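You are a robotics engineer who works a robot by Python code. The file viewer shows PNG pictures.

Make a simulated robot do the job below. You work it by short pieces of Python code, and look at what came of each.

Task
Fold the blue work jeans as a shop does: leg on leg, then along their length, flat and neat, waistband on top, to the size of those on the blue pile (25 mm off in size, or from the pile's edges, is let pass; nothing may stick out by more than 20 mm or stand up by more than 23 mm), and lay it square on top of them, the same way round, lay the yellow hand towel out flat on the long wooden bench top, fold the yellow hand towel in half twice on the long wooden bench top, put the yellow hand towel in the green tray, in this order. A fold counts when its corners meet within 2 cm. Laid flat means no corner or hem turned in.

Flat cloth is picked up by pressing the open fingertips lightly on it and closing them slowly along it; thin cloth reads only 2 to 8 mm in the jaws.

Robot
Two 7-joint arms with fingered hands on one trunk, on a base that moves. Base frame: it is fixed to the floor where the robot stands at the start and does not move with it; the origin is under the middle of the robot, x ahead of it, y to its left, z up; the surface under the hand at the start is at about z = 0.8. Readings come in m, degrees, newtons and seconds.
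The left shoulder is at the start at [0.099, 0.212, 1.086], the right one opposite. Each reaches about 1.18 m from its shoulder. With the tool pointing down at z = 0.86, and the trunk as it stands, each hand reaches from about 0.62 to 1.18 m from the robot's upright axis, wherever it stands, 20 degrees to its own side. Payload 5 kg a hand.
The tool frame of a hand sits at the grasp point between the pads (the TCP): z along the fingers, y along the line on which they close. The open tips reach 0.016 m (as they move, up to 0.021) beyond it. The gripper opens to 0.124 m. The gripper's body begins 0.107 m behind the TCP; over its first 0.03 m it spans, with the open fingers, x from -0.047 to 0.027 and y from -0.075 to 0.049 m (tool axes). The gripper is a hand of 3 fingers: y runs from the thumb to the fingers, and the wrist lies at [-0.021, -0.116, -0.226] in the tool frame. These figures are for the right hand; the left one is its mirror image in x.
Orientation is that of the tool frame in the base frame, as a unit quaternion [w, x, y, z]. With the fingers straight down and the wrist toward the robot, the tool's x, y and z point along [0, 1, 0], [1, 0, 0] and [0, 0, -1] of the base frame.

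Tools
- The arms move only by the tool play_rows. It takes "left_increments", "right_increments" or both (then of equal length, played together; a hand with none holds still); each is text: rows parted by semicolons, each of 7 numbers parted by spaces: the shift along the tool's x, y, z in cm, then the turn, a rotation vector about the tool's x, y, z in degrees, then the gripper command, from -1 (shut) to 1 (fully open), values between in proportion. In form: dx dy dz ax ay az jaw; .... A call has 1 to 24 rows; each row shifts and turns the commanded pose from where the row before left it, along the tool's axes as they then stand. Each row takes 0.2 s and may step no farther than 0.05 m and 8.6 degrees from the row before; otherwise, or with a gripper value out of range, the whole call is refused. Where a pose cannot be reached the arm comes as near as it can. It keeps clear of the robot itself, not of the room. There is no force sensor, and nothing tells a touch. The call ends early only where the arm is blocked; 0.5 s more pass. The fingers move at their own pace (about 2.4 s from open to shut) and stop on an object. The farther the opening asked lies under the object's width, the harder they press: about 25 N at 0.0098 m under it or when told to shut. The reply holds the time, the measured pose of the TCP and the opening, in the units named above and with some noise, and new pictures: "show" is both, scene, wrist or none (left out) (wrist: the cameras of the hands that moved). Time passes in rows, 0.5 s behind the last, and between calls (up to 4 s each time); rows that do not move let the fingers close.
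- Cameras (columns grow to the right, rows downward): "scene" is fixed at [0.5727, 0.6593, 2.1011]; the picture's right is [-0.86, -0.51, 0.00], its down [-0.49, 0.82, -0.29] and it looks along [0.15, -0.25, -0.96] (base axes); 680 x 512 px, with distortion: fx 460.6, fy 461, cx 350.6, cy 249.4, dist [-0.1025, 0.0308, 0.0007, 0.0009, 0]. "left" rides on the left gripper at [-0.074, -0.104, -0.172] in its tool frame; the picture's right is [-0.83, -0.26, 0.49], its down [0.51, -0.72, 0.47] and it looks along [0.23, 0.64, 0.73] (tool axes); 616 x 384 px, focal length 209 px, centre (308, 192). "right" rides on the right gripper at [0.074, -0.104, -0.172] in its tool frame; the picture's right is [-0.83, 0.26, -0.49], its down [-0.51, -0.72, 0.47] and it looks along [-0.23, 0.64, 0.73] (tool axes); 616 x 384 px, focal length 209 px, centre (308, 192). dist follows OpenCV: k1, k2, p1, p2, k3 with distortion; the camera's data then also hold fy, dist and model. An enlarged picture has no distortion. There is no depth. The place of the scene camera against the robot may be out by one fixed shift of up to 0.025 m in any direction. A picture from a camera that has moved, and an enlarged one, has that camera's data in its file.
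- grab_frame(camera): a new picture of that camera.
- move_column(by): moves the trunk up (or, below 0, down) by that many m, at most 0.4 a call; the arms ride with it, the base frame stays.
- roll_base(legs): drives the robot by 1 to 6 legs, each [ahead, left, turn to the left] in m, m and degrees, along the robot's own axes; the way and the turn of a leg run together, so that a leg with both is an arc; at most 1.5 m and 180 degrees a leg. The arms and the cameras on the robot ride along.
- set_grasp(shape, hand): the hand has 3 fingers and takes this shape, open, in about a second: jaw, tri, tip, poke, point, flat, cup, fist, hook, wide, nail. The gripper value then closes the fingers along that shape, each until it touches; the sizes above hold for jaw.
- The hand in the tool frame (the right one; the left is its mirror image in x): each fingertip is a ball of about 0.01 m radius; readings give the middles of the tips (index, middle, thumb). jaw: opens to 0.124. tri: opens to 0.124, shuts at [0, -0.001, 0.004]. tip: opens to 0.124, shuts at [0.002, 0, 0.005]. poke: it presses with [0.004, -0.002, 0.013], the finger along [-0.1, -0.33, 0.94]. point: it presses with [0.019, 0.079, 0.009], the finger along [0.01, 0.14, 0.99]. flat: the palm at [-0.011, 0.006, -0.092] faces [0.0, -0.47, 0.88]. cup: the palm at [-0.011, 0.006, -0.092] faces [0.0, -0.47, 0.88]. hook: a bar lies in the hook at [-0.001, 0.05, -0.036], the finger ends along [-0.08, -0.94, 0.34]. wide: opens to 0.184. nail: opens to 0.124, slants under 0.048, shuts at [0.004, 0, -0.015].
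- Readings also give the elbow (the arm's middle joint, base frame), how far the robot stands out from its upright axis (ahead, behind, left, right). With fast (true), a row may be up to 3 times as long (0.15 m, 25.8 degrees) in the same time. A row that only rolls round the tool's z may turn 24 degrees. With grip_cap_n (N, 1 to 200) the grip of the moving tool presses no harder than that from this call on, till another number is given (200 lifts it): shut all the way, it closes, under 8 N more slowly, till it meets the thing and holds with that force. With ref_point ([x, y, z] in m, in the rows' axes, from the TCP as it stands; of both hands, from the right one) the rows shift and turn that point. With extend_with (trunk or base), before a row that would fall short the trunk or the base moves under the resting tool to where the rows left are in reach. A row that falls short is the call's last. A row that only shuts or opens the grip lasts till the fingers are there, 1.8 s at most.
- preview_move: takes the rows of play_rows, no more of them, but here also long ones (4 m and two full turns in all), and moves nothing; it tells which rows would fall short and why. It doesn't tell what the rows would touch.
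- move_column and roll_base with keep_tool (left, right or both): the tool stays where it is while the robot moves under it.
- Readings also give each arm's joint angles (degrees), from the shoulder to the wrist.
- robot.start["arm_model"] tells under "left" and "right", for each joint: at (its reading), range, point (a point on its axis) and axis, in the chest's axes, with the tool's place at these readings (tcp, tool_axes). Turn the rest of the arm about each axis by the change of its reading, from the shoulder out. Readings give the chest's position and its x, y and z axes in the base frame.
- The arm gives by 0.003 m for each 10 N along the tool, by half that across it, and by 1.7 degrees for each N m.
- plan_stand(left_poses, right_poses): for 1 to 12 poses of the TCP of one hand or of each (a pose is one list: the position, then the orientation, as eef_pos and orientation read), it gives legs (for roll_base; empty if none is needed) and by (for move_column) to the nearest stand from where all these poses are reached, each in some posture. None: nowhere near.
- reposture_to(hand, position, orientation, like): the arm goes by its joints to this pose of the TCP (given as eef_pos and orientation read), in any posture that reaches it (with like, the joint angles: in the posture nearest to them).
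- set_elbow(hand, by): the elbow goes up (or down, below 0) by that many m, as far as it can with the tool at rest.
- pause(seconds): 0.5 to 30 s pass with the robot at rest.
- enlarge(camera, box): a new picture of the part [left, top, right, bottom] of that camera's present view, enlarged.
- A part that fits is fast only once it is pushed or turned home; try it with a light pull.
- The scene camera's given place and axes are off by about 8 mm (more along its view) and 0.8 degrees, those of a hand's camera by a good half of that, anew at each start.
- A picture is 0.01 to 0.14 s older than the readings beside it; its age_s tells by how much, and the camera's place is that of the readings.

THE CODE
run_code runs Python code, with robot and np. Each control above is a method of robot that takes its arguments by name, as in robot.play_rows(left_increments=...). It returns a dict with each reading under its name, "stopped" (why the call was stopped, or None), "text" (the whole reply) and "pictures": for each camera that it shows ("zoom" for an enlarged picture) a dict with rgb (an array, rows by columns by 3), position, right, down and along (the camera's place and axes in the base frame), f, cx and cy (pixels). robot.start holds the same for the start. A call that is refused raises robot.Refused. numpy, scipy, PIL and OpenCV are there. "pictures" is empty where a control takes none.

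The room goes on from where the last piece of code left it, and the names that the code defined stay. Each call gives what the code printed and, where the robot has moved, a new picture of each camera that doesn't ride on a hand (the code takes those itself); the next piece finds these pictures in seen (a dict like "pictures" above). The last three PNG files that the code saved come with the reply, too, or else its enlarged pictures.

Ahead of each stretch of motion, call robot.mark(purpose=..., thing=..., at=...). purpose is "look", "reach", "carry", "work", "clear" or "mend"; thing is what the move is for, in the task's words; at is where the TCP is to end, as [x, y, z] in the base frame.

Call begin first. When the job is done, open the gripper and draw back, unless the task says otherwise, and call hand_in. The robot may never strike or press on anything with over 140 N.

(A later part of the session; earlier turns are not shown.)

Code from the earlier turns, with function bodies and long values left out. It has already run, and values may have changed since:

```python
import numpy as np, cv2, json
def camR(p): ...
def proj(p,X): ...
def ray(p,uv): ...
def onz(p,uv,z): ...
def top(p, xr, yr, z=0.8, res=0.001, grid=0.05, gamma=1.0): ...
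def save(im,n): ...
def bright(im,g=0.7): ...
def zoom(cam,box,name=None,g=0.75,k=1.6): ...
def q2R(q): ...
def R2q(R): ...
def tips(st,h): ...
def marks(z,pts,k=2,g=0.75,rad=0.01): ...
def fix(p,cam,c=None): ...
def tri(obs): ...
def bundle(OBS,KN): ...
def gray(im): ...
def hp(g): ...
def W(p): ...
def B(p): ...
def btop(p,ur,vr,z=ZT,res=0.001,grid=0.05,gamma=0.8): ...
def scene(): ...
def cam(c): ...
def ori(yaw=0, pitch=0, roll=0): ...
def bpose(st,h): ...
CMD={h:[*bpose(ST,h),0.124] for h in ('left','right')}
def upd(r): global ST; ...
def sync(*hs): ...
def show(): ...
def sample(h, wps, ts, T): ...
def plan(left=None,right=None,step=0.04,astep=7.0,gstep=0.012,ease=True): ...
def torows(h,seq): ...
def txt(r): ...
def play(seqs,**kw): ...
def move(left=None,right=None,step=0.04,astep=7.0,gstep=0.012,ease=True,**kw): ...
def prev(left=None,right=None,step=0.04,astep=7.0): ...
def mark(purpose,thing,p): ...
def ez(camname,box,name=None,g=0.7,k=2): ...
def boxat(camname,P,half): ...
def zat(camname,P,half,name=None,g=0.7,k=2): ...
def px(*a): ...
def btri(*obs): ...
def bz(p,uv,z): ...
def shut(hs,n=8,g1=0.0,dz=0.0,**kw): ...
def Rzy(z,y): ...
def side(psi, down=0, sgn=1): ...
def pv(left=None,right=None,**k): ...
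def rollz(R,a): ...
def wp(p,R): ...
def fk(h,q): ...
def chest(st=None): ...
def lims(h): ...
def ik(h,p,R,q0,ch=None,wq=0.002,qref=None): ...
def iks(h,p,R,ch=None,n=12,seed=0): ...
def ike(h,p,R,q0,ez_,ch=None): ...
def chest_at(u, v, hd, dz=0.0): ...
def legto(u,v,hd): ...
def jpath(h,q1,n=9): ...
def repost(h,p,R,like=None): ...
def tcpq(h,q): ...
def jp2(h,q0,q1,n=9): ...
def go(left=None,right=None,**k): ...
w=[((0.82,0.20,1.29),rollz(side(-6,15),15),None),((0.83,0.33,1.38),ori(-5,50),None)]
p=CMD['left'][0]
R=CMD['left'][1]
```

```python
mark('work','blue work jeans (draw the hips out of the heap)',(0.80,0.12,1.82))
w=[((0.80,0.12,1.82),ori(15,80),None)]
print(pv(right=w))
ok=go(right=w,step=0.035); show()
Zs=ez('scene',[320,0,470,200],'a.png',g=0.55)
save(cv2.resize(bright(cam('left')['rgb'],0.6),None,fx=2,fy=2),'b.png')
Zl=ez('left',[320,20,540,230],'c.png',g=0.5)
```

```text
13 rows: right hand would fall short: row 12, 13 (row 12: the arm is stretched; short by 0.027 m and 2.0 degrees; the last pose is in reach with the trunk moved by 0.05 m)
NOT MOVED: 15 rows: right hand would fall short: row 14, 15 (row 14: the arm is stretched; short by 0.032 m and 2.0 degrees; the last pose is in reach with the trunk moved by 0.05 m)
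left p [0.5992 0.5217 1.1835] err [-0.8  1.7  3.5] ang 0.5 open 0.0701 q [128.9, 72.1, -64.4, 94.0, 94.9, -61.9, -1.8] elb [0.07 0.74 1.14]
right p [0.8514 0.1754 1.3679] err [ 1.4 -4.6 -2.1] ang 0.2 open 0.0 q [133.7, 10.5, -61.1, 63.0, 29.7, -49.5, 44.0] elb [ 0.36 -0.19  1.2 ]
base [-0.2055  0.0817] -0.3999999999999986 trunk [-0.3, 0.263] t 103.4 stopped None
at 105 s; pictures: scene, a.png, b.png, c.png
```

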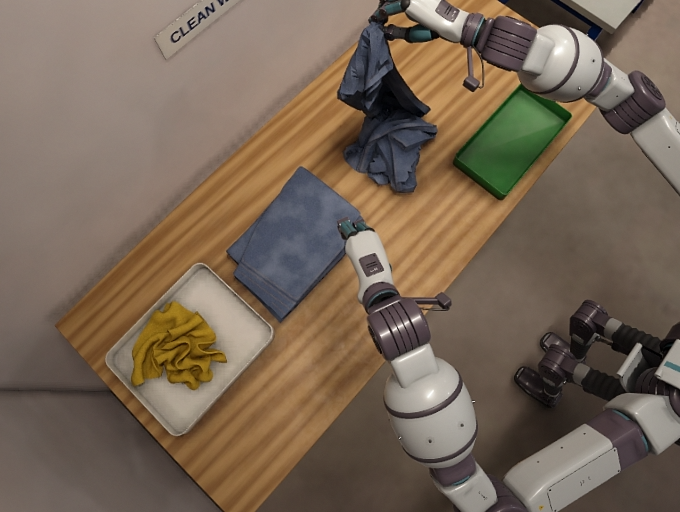

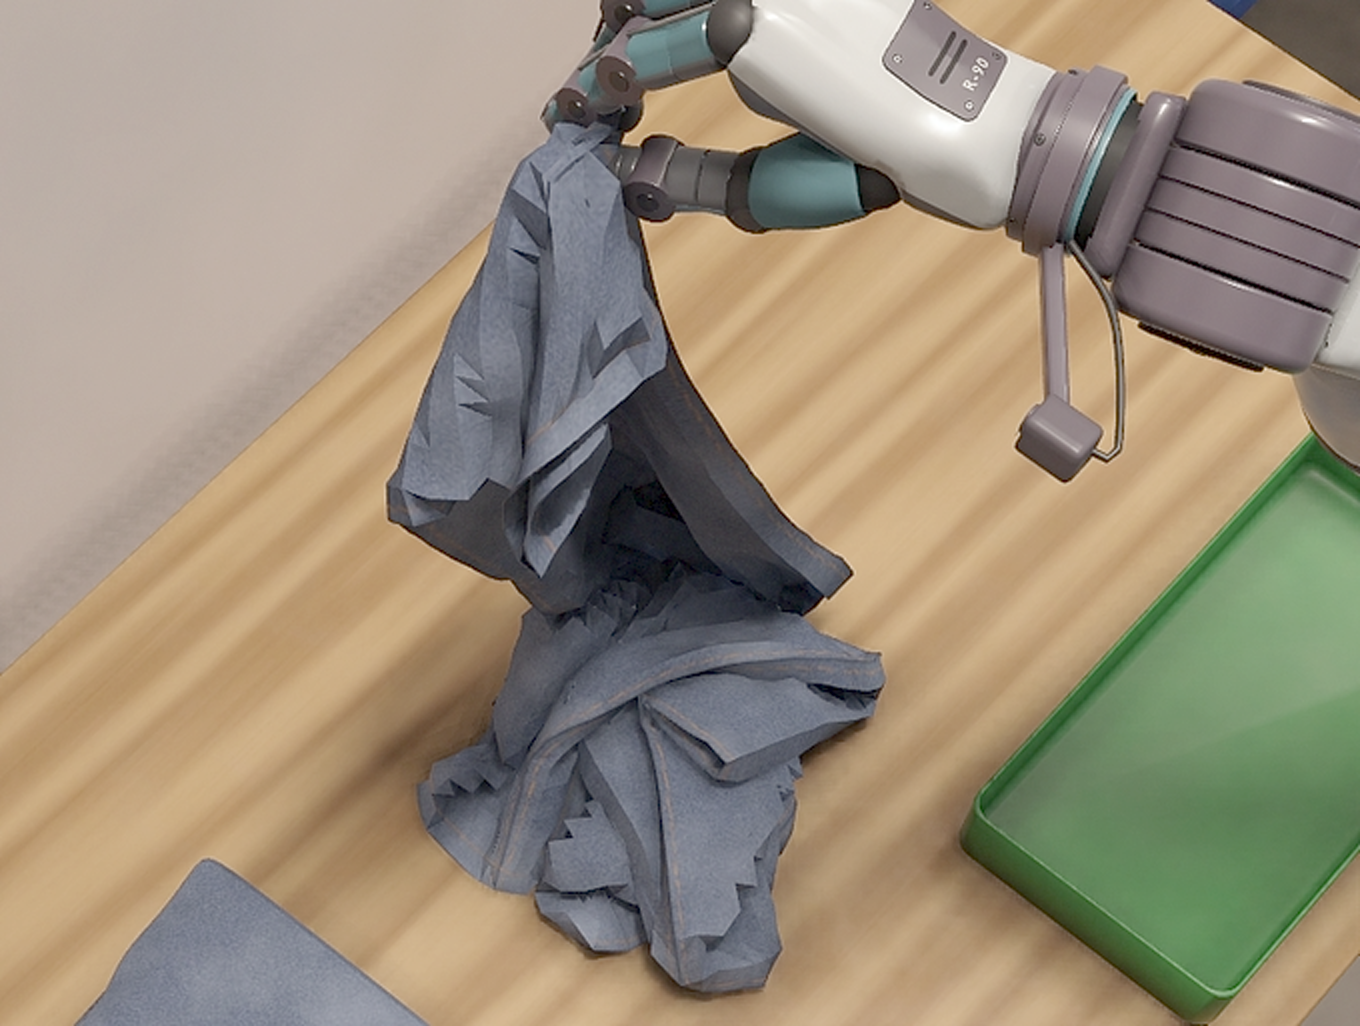

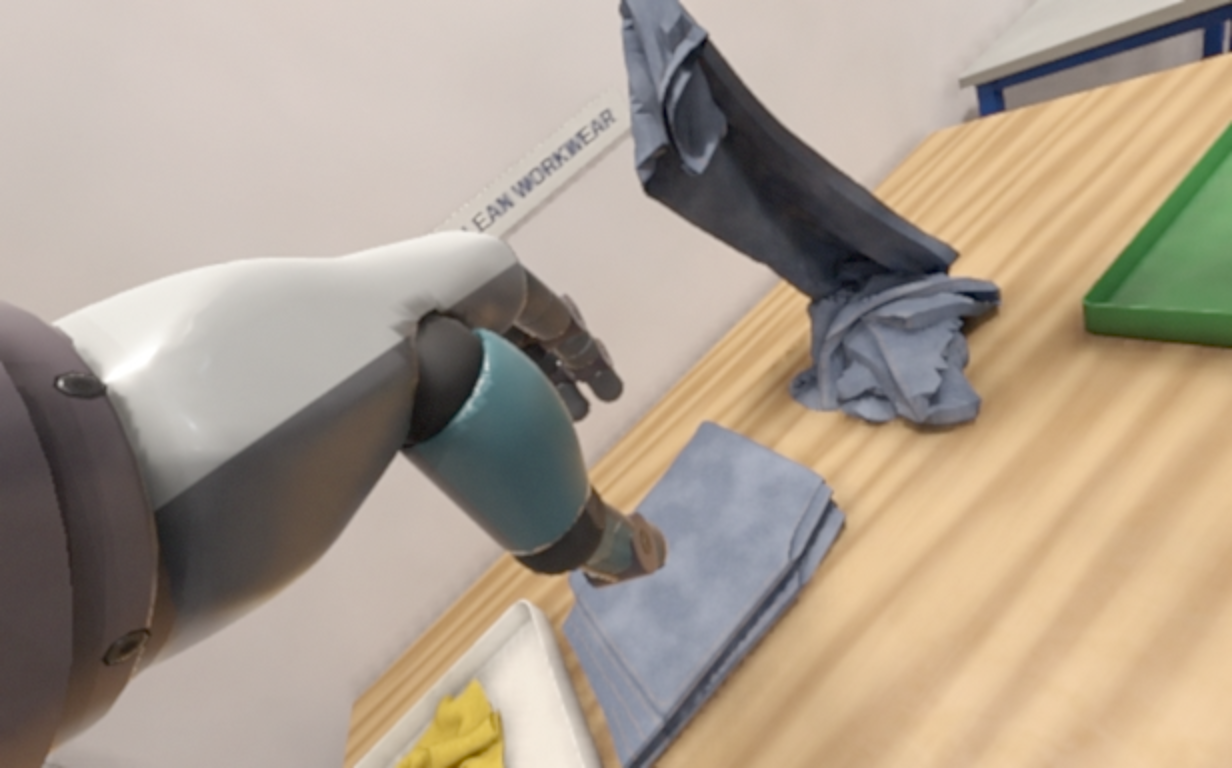

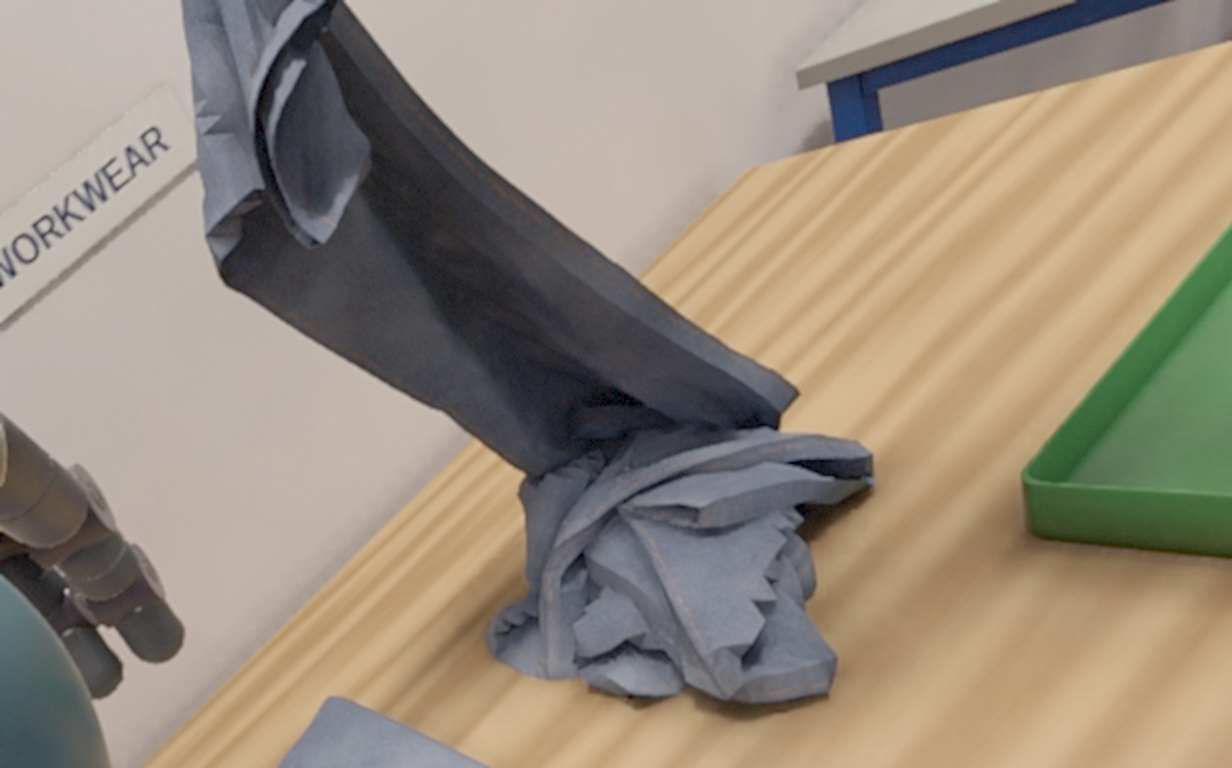

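```python
mark('work','blue work jeans (draw the hips out of the heap)',(0.82,0.12,1.85))
r=upd(robot.move_column(by=0.24,keep_tool='left')); sync('right'); show(); print(chest())
w=[((0.82,0.12,1.85),ori(15,70),None)]
ok=go(right=w,step=0.035); show()
Zs=ez('scene',[320,0,470,200],'a.png',g=0.55)
save(cv2.resize(bright(cam('left')['rgb'],0.6),None,fx=2,fy=2),'b.png')
Zl=ez('left',[320,20,540,230],'c.png',g=0.5)
```

```text
left p [0.5987 0.5208 1.1807] err [-1.3  0.8  0.7] ang 0.3 open 0.0701 q [97.5, 71.1, -84.6, 90.6, 96.1, -34.6, -9.3] elb [0.01 0.73 1.34]
right p [0.8532 0.1769 1.6041] err [0. 0. 0.] ang 0.0 open 0.0 q [104.7, -4.2, -32.3, 43.0, 17.7, -43.2, 19.6] elb [ 0.29 -0.08  1.41]
base [-0.2054  0.0818] -0.3999999999999986 trunk [-0.54, 0.023] t 109.6 stopped None
(array([-0.1994,  0.0812,  1.3618]), array([[ 0.978 ,  0.0033,  0.2084],
       [-0.0032,  1.    , -0.0006],
       [-0.2084, -0.0001,  0.978 ]]))
left p [0.5996 0.5205 1.1828] err [-0.4  0.5  2.8] ang 0.3 open 0.0701 q [97.9, 71.3, -84.4, 91.0, 95.9, -34.7, -9.1] elb [0.01 0.73 1.34]
right p [0.82   0.1212 1.8518] err [0.  1.2 1.8] ang 0.5 open 0.0 q [121.6, -2.1, -35.7, 30.8, 25.7, -27.4, 17.6] elb [ 0.26 -0.1   1.54]
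base [-0.2056  0.0817] -0.3999999999999986 trunk [-0.54, 0.023] t 112.5 stopped None
at 116 s; pictures: scene, a.png, b.png, c.png
```

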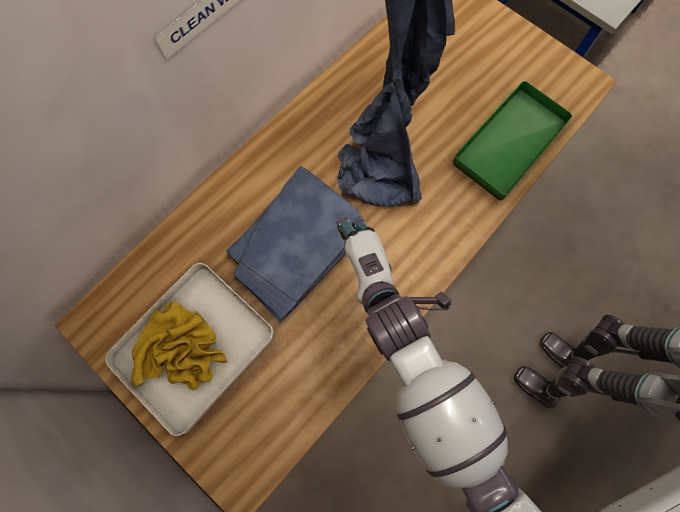

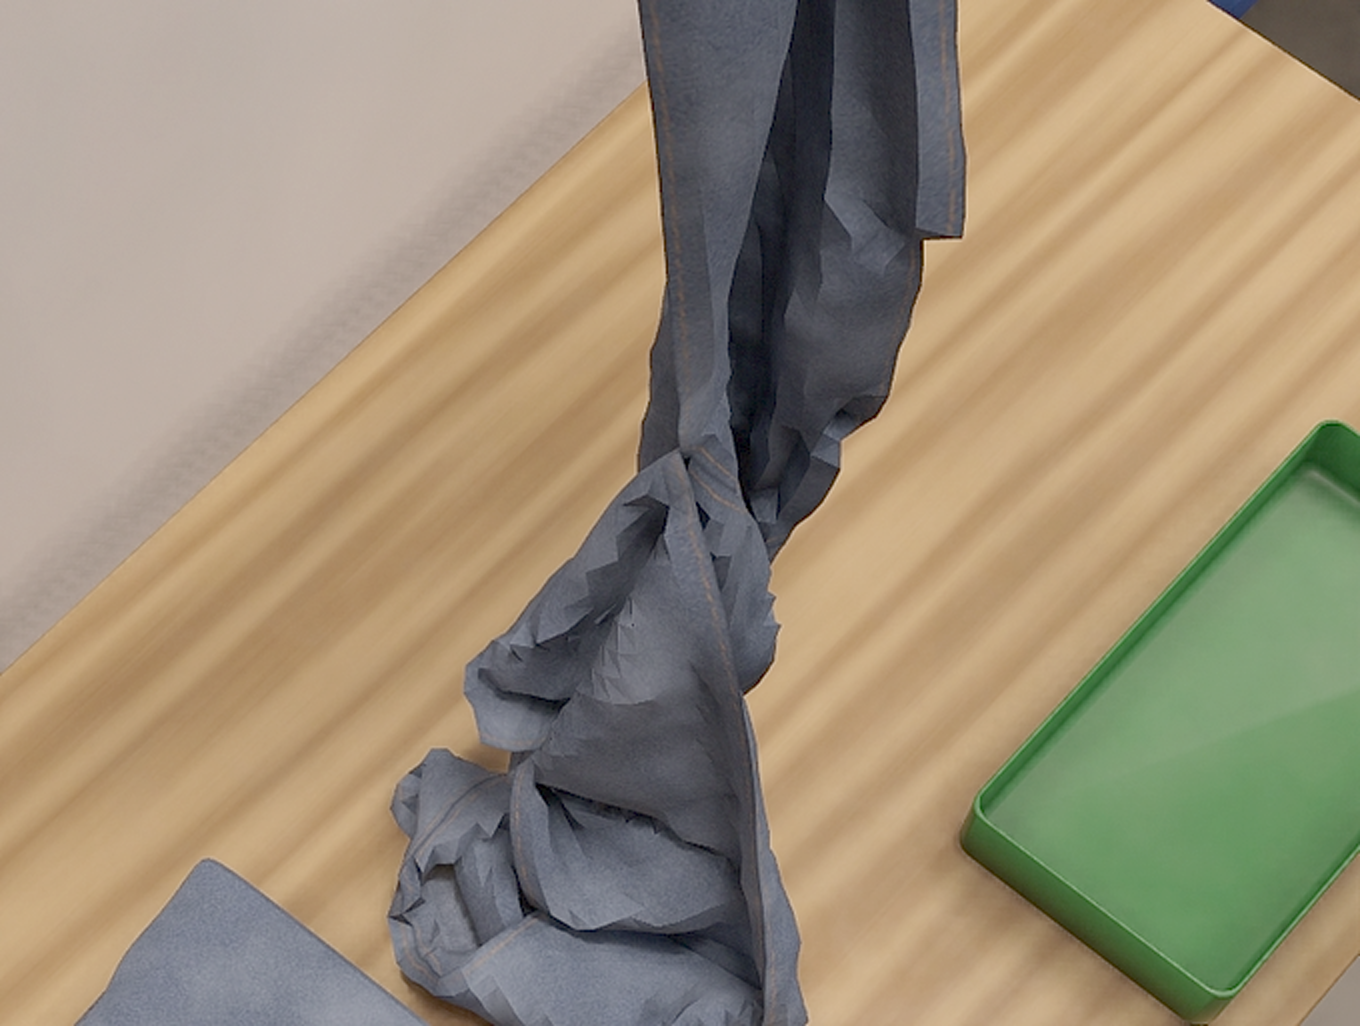

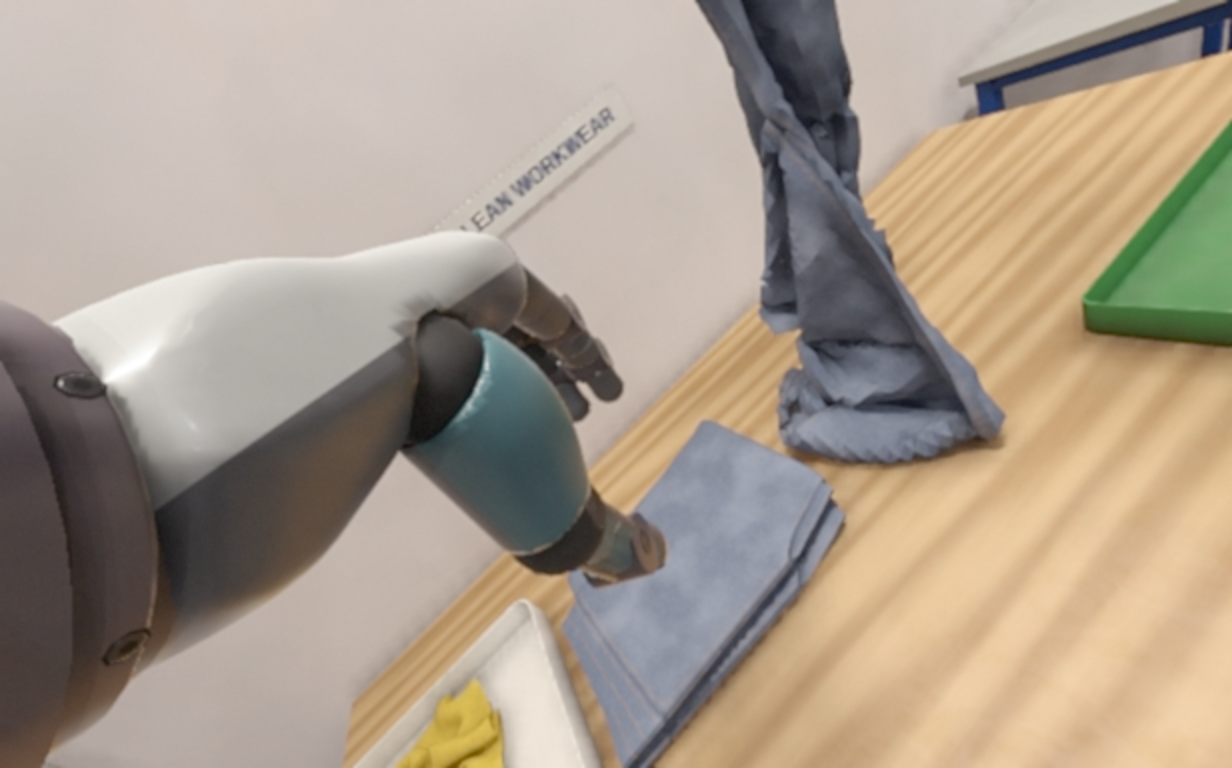

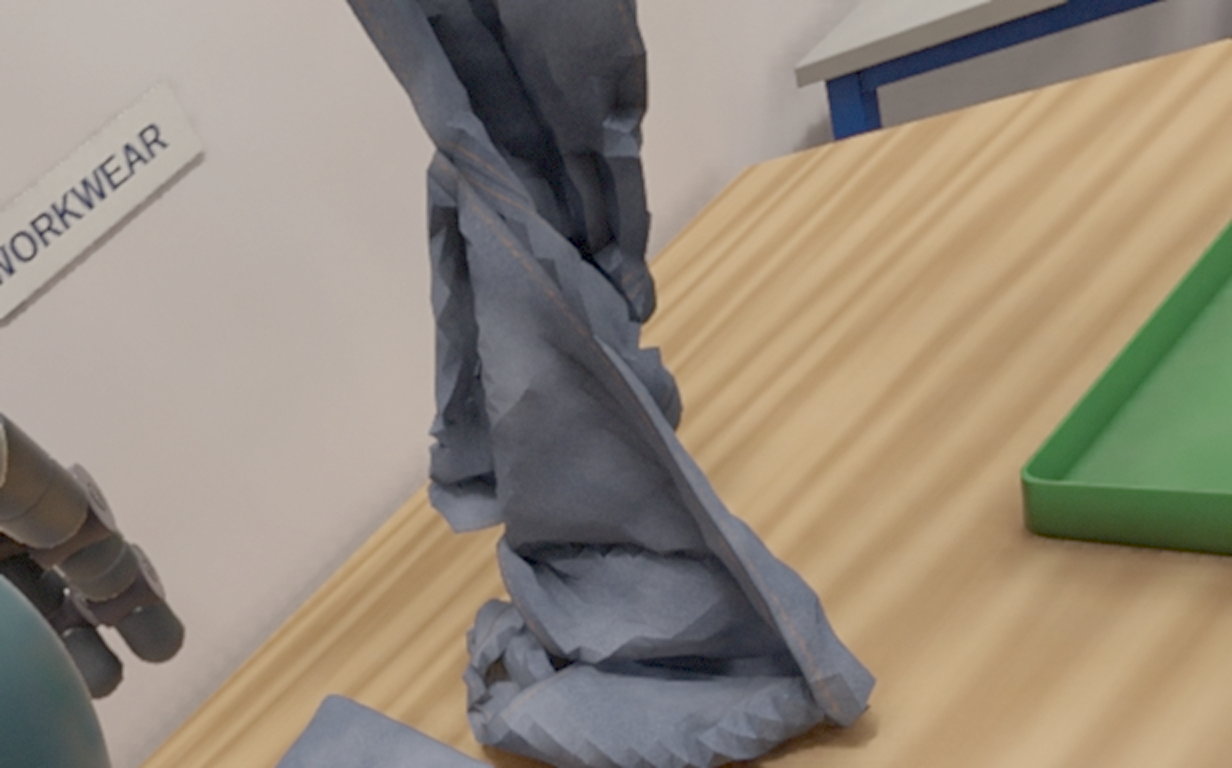

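```python
Zs=ez('scene',[345,60,435,160],'a.png',g=0.5)
Zl=ez('left',[370,50,460,175],'b.png',g=0.5)
Zs2=ez('scene',[330,130,430,215],'c.png',g=0.55)
```

```text
at 123 s; pictures: a.png, b.png, c.png
```

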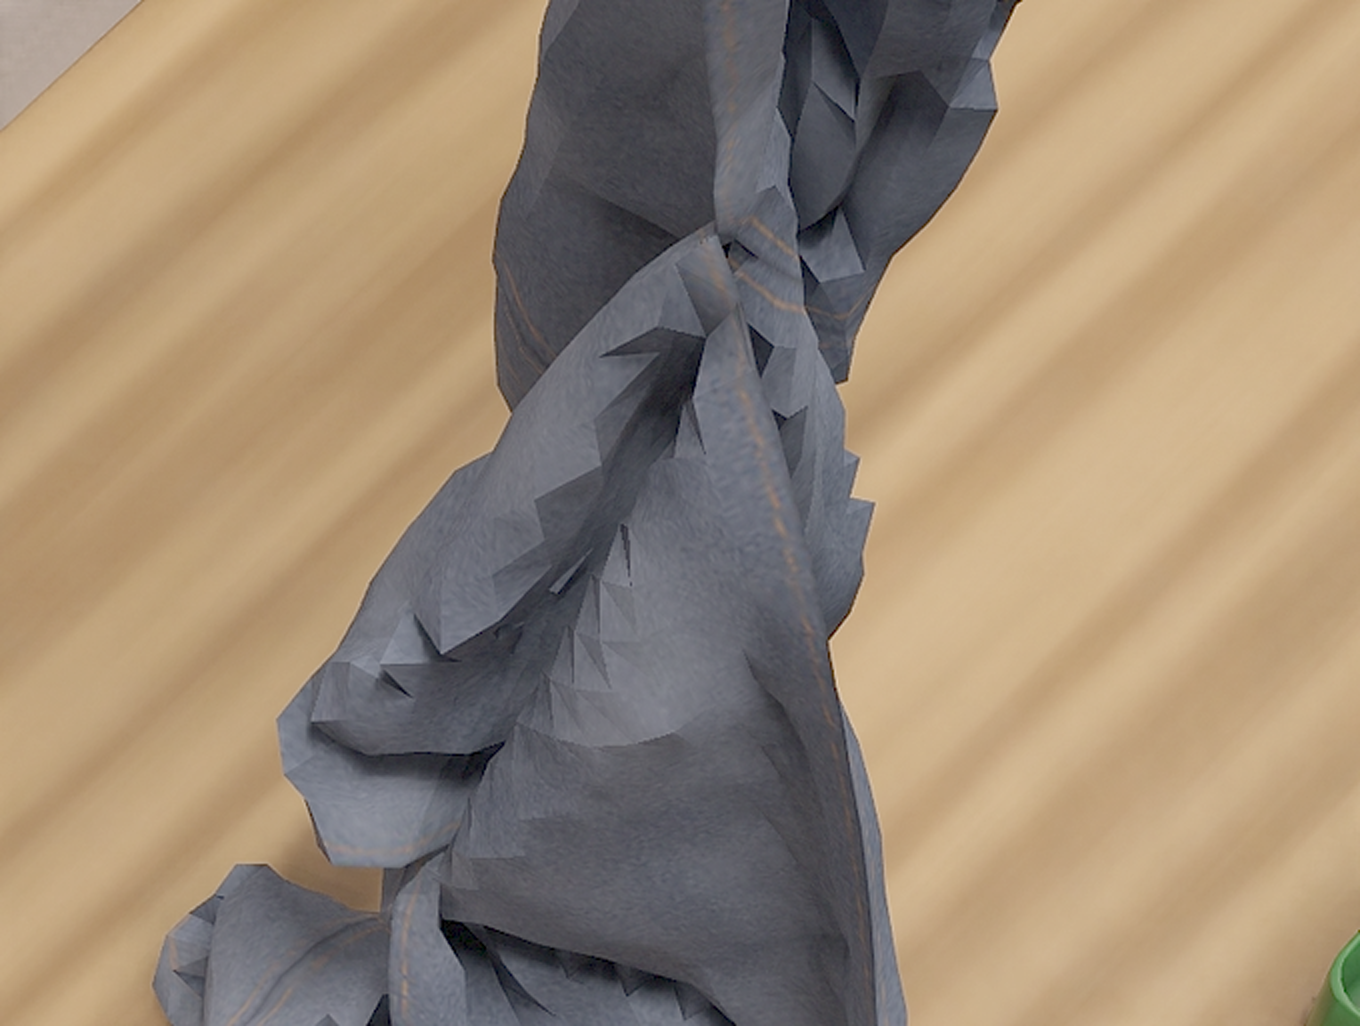

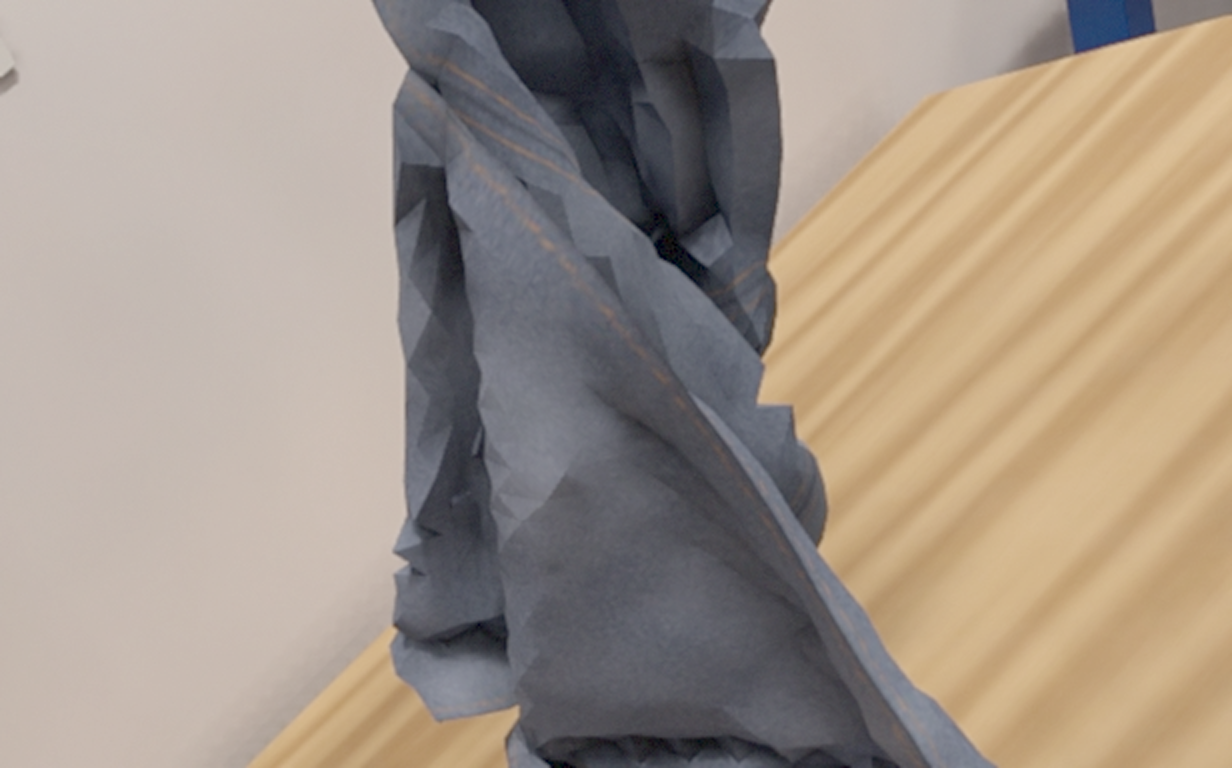

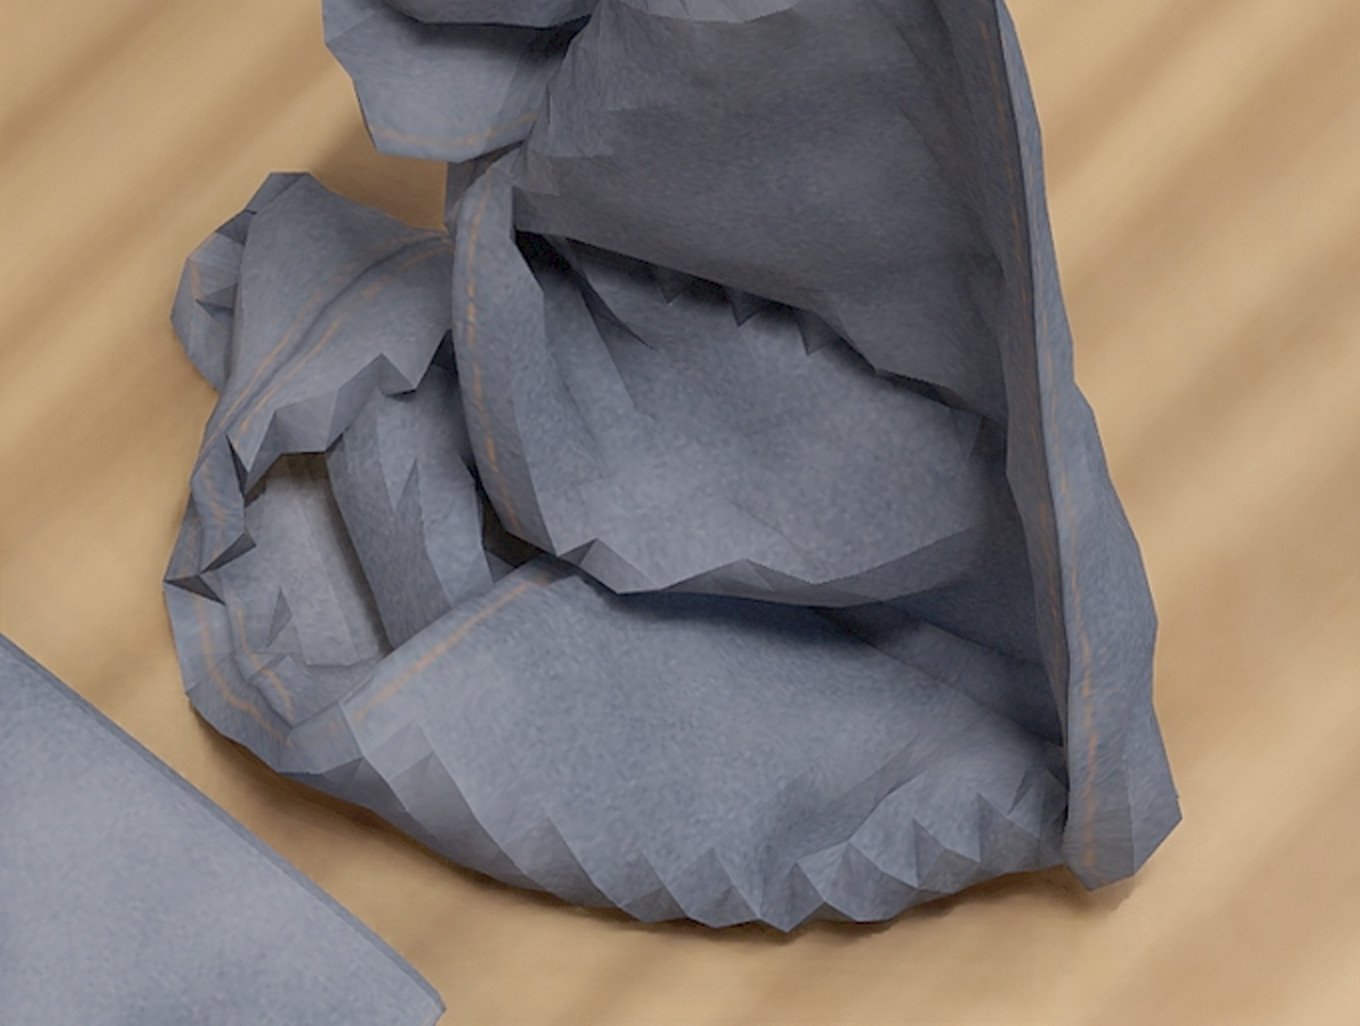

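```python
print('crotch',btri((Zs,(722,240)),(Zl,(425,68))))
print('w',btri((Zs,(845,380)),(Zl,(762,352))))
print('w2',btri((Zs,(865,273)),(Zl,(732,243))))
print('k',btri((Zs,(997,110)),(Zl,(775,60))))
print('z',btri((Zs,(875,503)),(Zl,(792,406))))
print('l',btri((Zs,(330,862)),(Zl,(440,720))))
for z in (0.85,0.9,0.95,1.0,1.05): print(z,bz(Zs,(500,385),z),bz(Zs,(845,380),z),bz(Zl,(825,520),z))
```

```text
crotch (array([0.8092, 0.1556, 1.1972]), [array([ 3., -1.]), array([-2.,  2.])])
w (array([0.834 , 0.0311, 0.9937]), [array([26., -4.]), array([-17.,  11.])])
w2 (array([0.8307, 0.0351, 1.0481]), [array([31., -4.]), array([-21.,  14.])])
k (array([0.8131, 0.0119, 1.1062]), [array([39., -3.]), array([-28.,  19.])])
z (array([0.8086, 0.0506, 0.9804]), [array([15., -3.]), array([-10.,   6.])])
l (array([0.8595, 0.2318, 0.9553]), [array([-2.,  0.]), array([ 1., -1.])])
0.85 [0.9718 0.0205 0.85  ] [ 0.8913 -0.0546  0.85  ] [ 0.876 -0.039  0.85 ]
0.9 [0.9503 0.0493 0.9   ] [ 0.8729 -0.0227  0.9   ] [0.8266 0.0224 0.9   ]
0.95 [0.9287 0.0781 0.95  ] [0.8546 0.0091 0.95  ] [0.7772 0.0838 0.95  ]
1.0 [0.9072 0.1069 1.    ] [0.8363 0.0409 1.    ] [0.7278 0.1453 1.    ]
1.05 [0.8856 0.1357 1.05  ] [0.818  0.0727 1.05  ] [0.6784 0.2067 1.05  ]
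at 123 s; pictures: none, as the robot has not moved
```

```python
w=[((0.82,0.15,1.76),ori(18,68),None),((0.80,0.40,1.42),ori(38,50),None)]
mark('work','blue work jeans (lay the hips open)',w[-1][0])
ok=go(right=w,step=0.03); show()
Zs=ez('scene',[320,60,460,215],'a.png',g=0.55)
save(cv2.resize(bright(cam('left')['rgb'],0.6),None,fx=2,fy=2),'b.png')
Zl=ez('left',[370,90,540,240],'c.png',g=0.5)
```

```text
left p [0.5991 0.5206 1.1828] err [-0.9  0.6  2.8] ang 0.3 open 0.0701 q [97.7, 71.2, -84.5, 90.8, 96.0, -34.7, -9.2] elb [0.01 0.73 1.35]
right p [0.797  0.3983 1.4204] err [-3.  -1.7  0.4] ang 0.2 open 0.0 q [105.4, -4.1, -76.1, 43.5, 50.1, -17.3, 31.3] elb [ 0.29 -0.06  1.4 ]
base [-0.2055  0.0817] -0.3999999999999986 trunk [-0.54, 0.023] t 128.0 stopped None
at 132 s; pictures: scene, a.png, b.png, c.png
```

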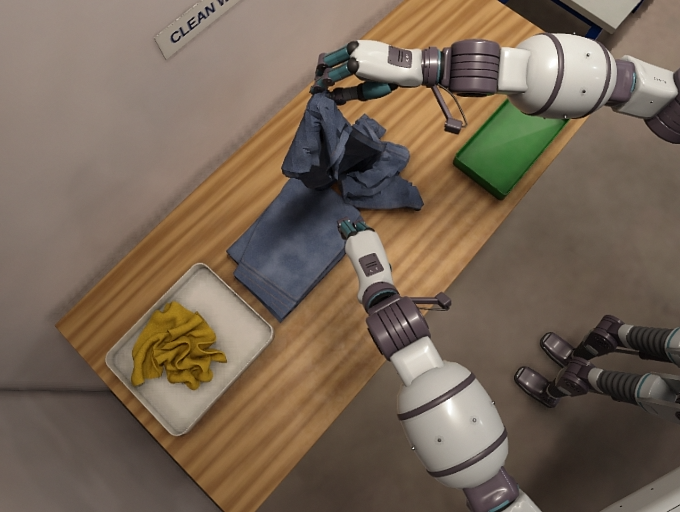

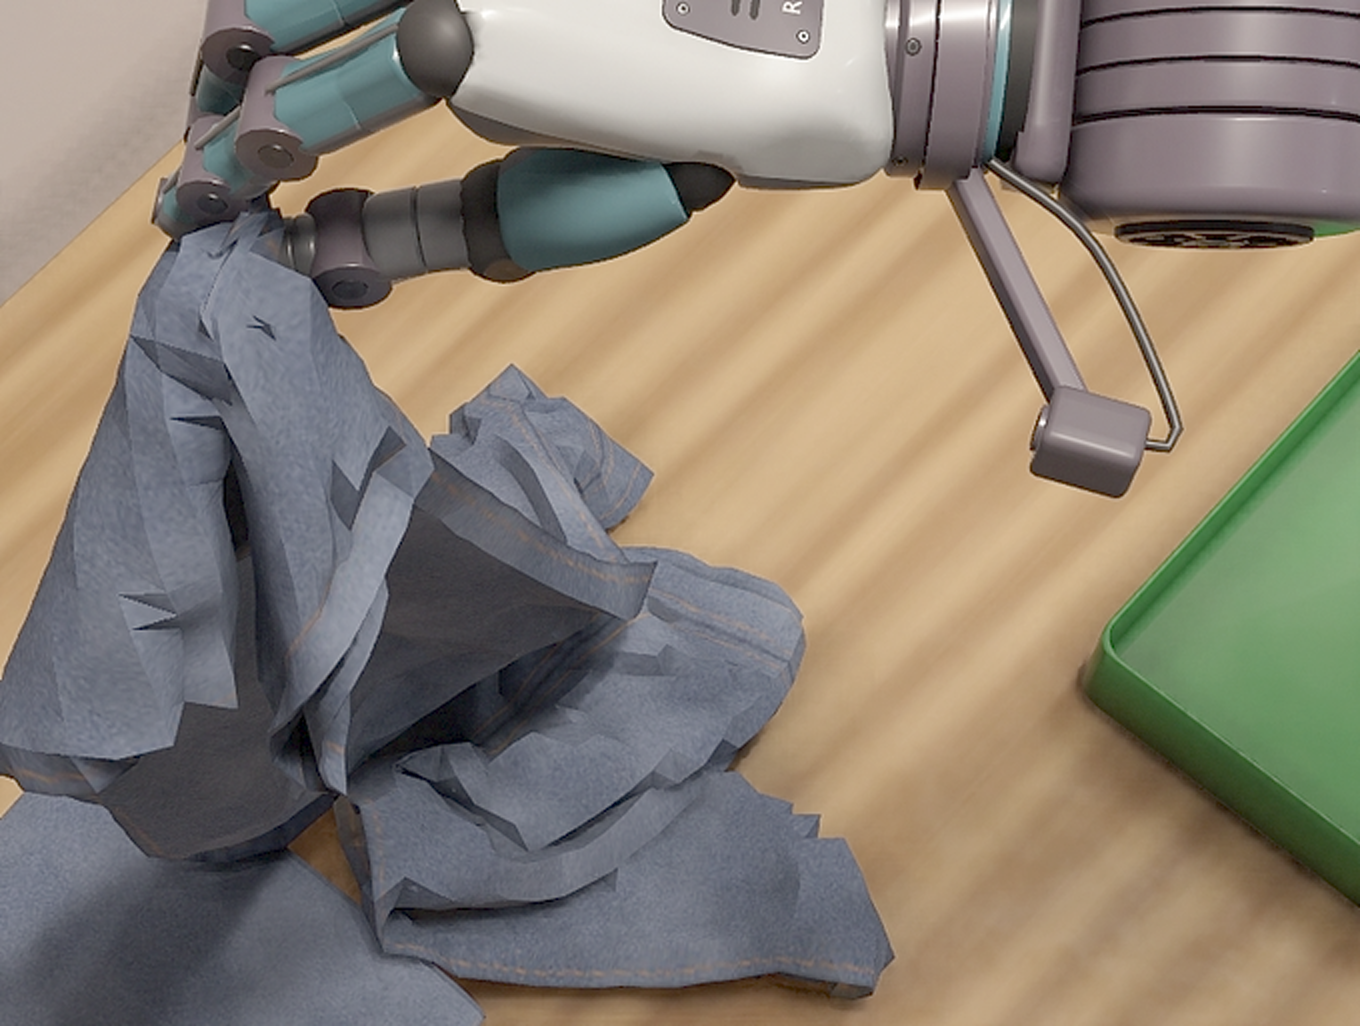

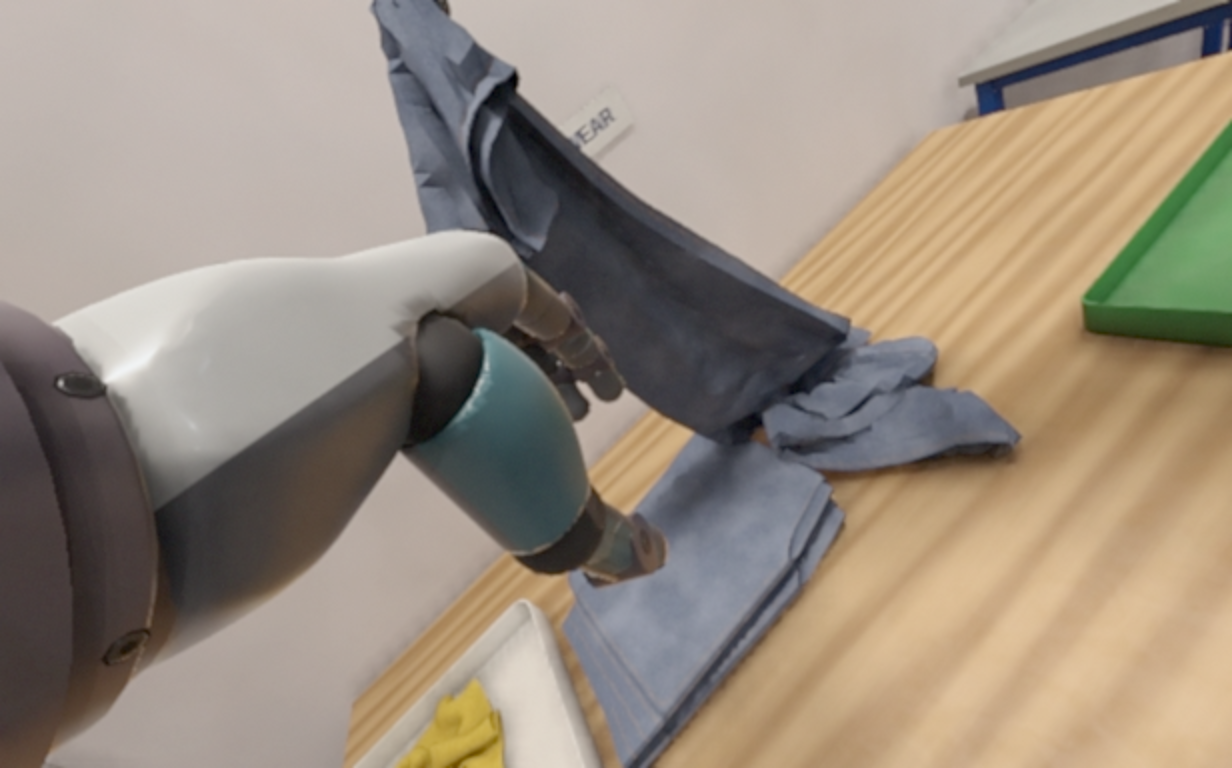

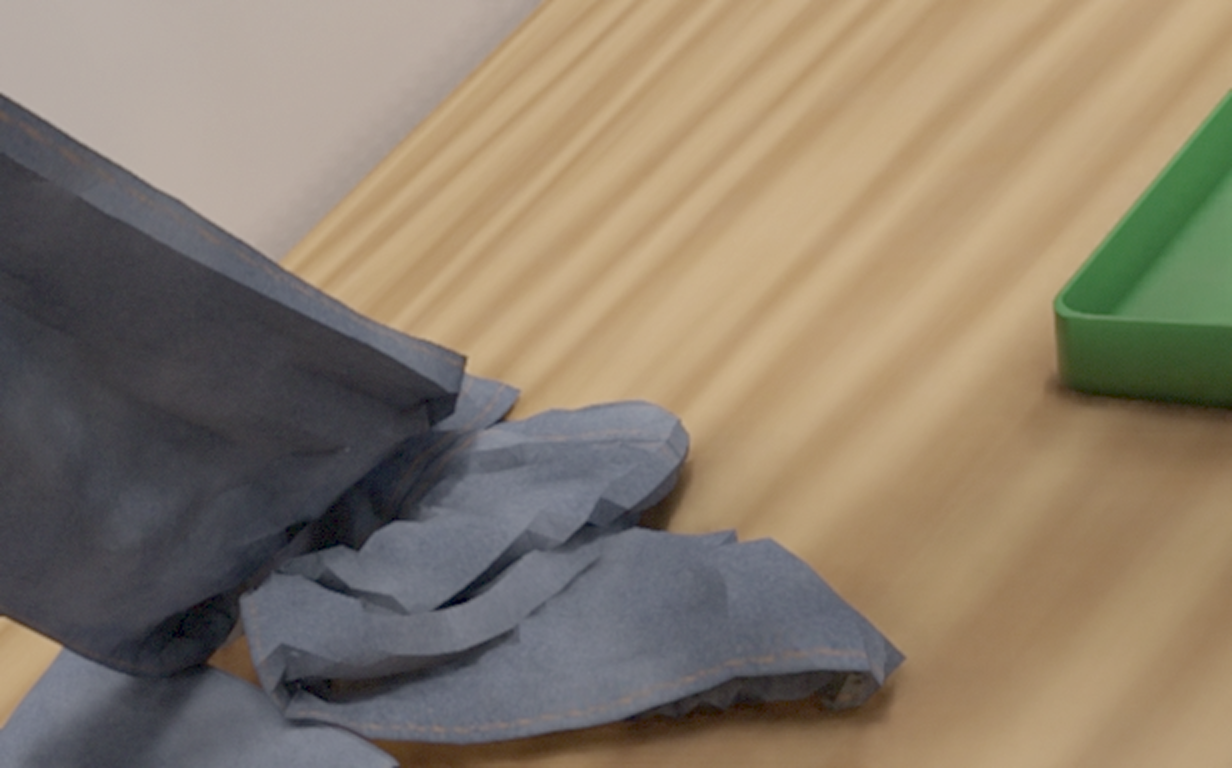

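```python
Zs=ez('scene',[350,108,425,178],'a.png',g=0.55)
save(btop(Zs,(0.65,1.02),(-0.05,0.35),z=0.825,res=0.0004,gamma=0.55),'b.png')
Zl=ez('left',[410,150,480,205],'c.png',g=0.5)
```

```text
at 132 s; pictures: a.png, b.png, c.png
```

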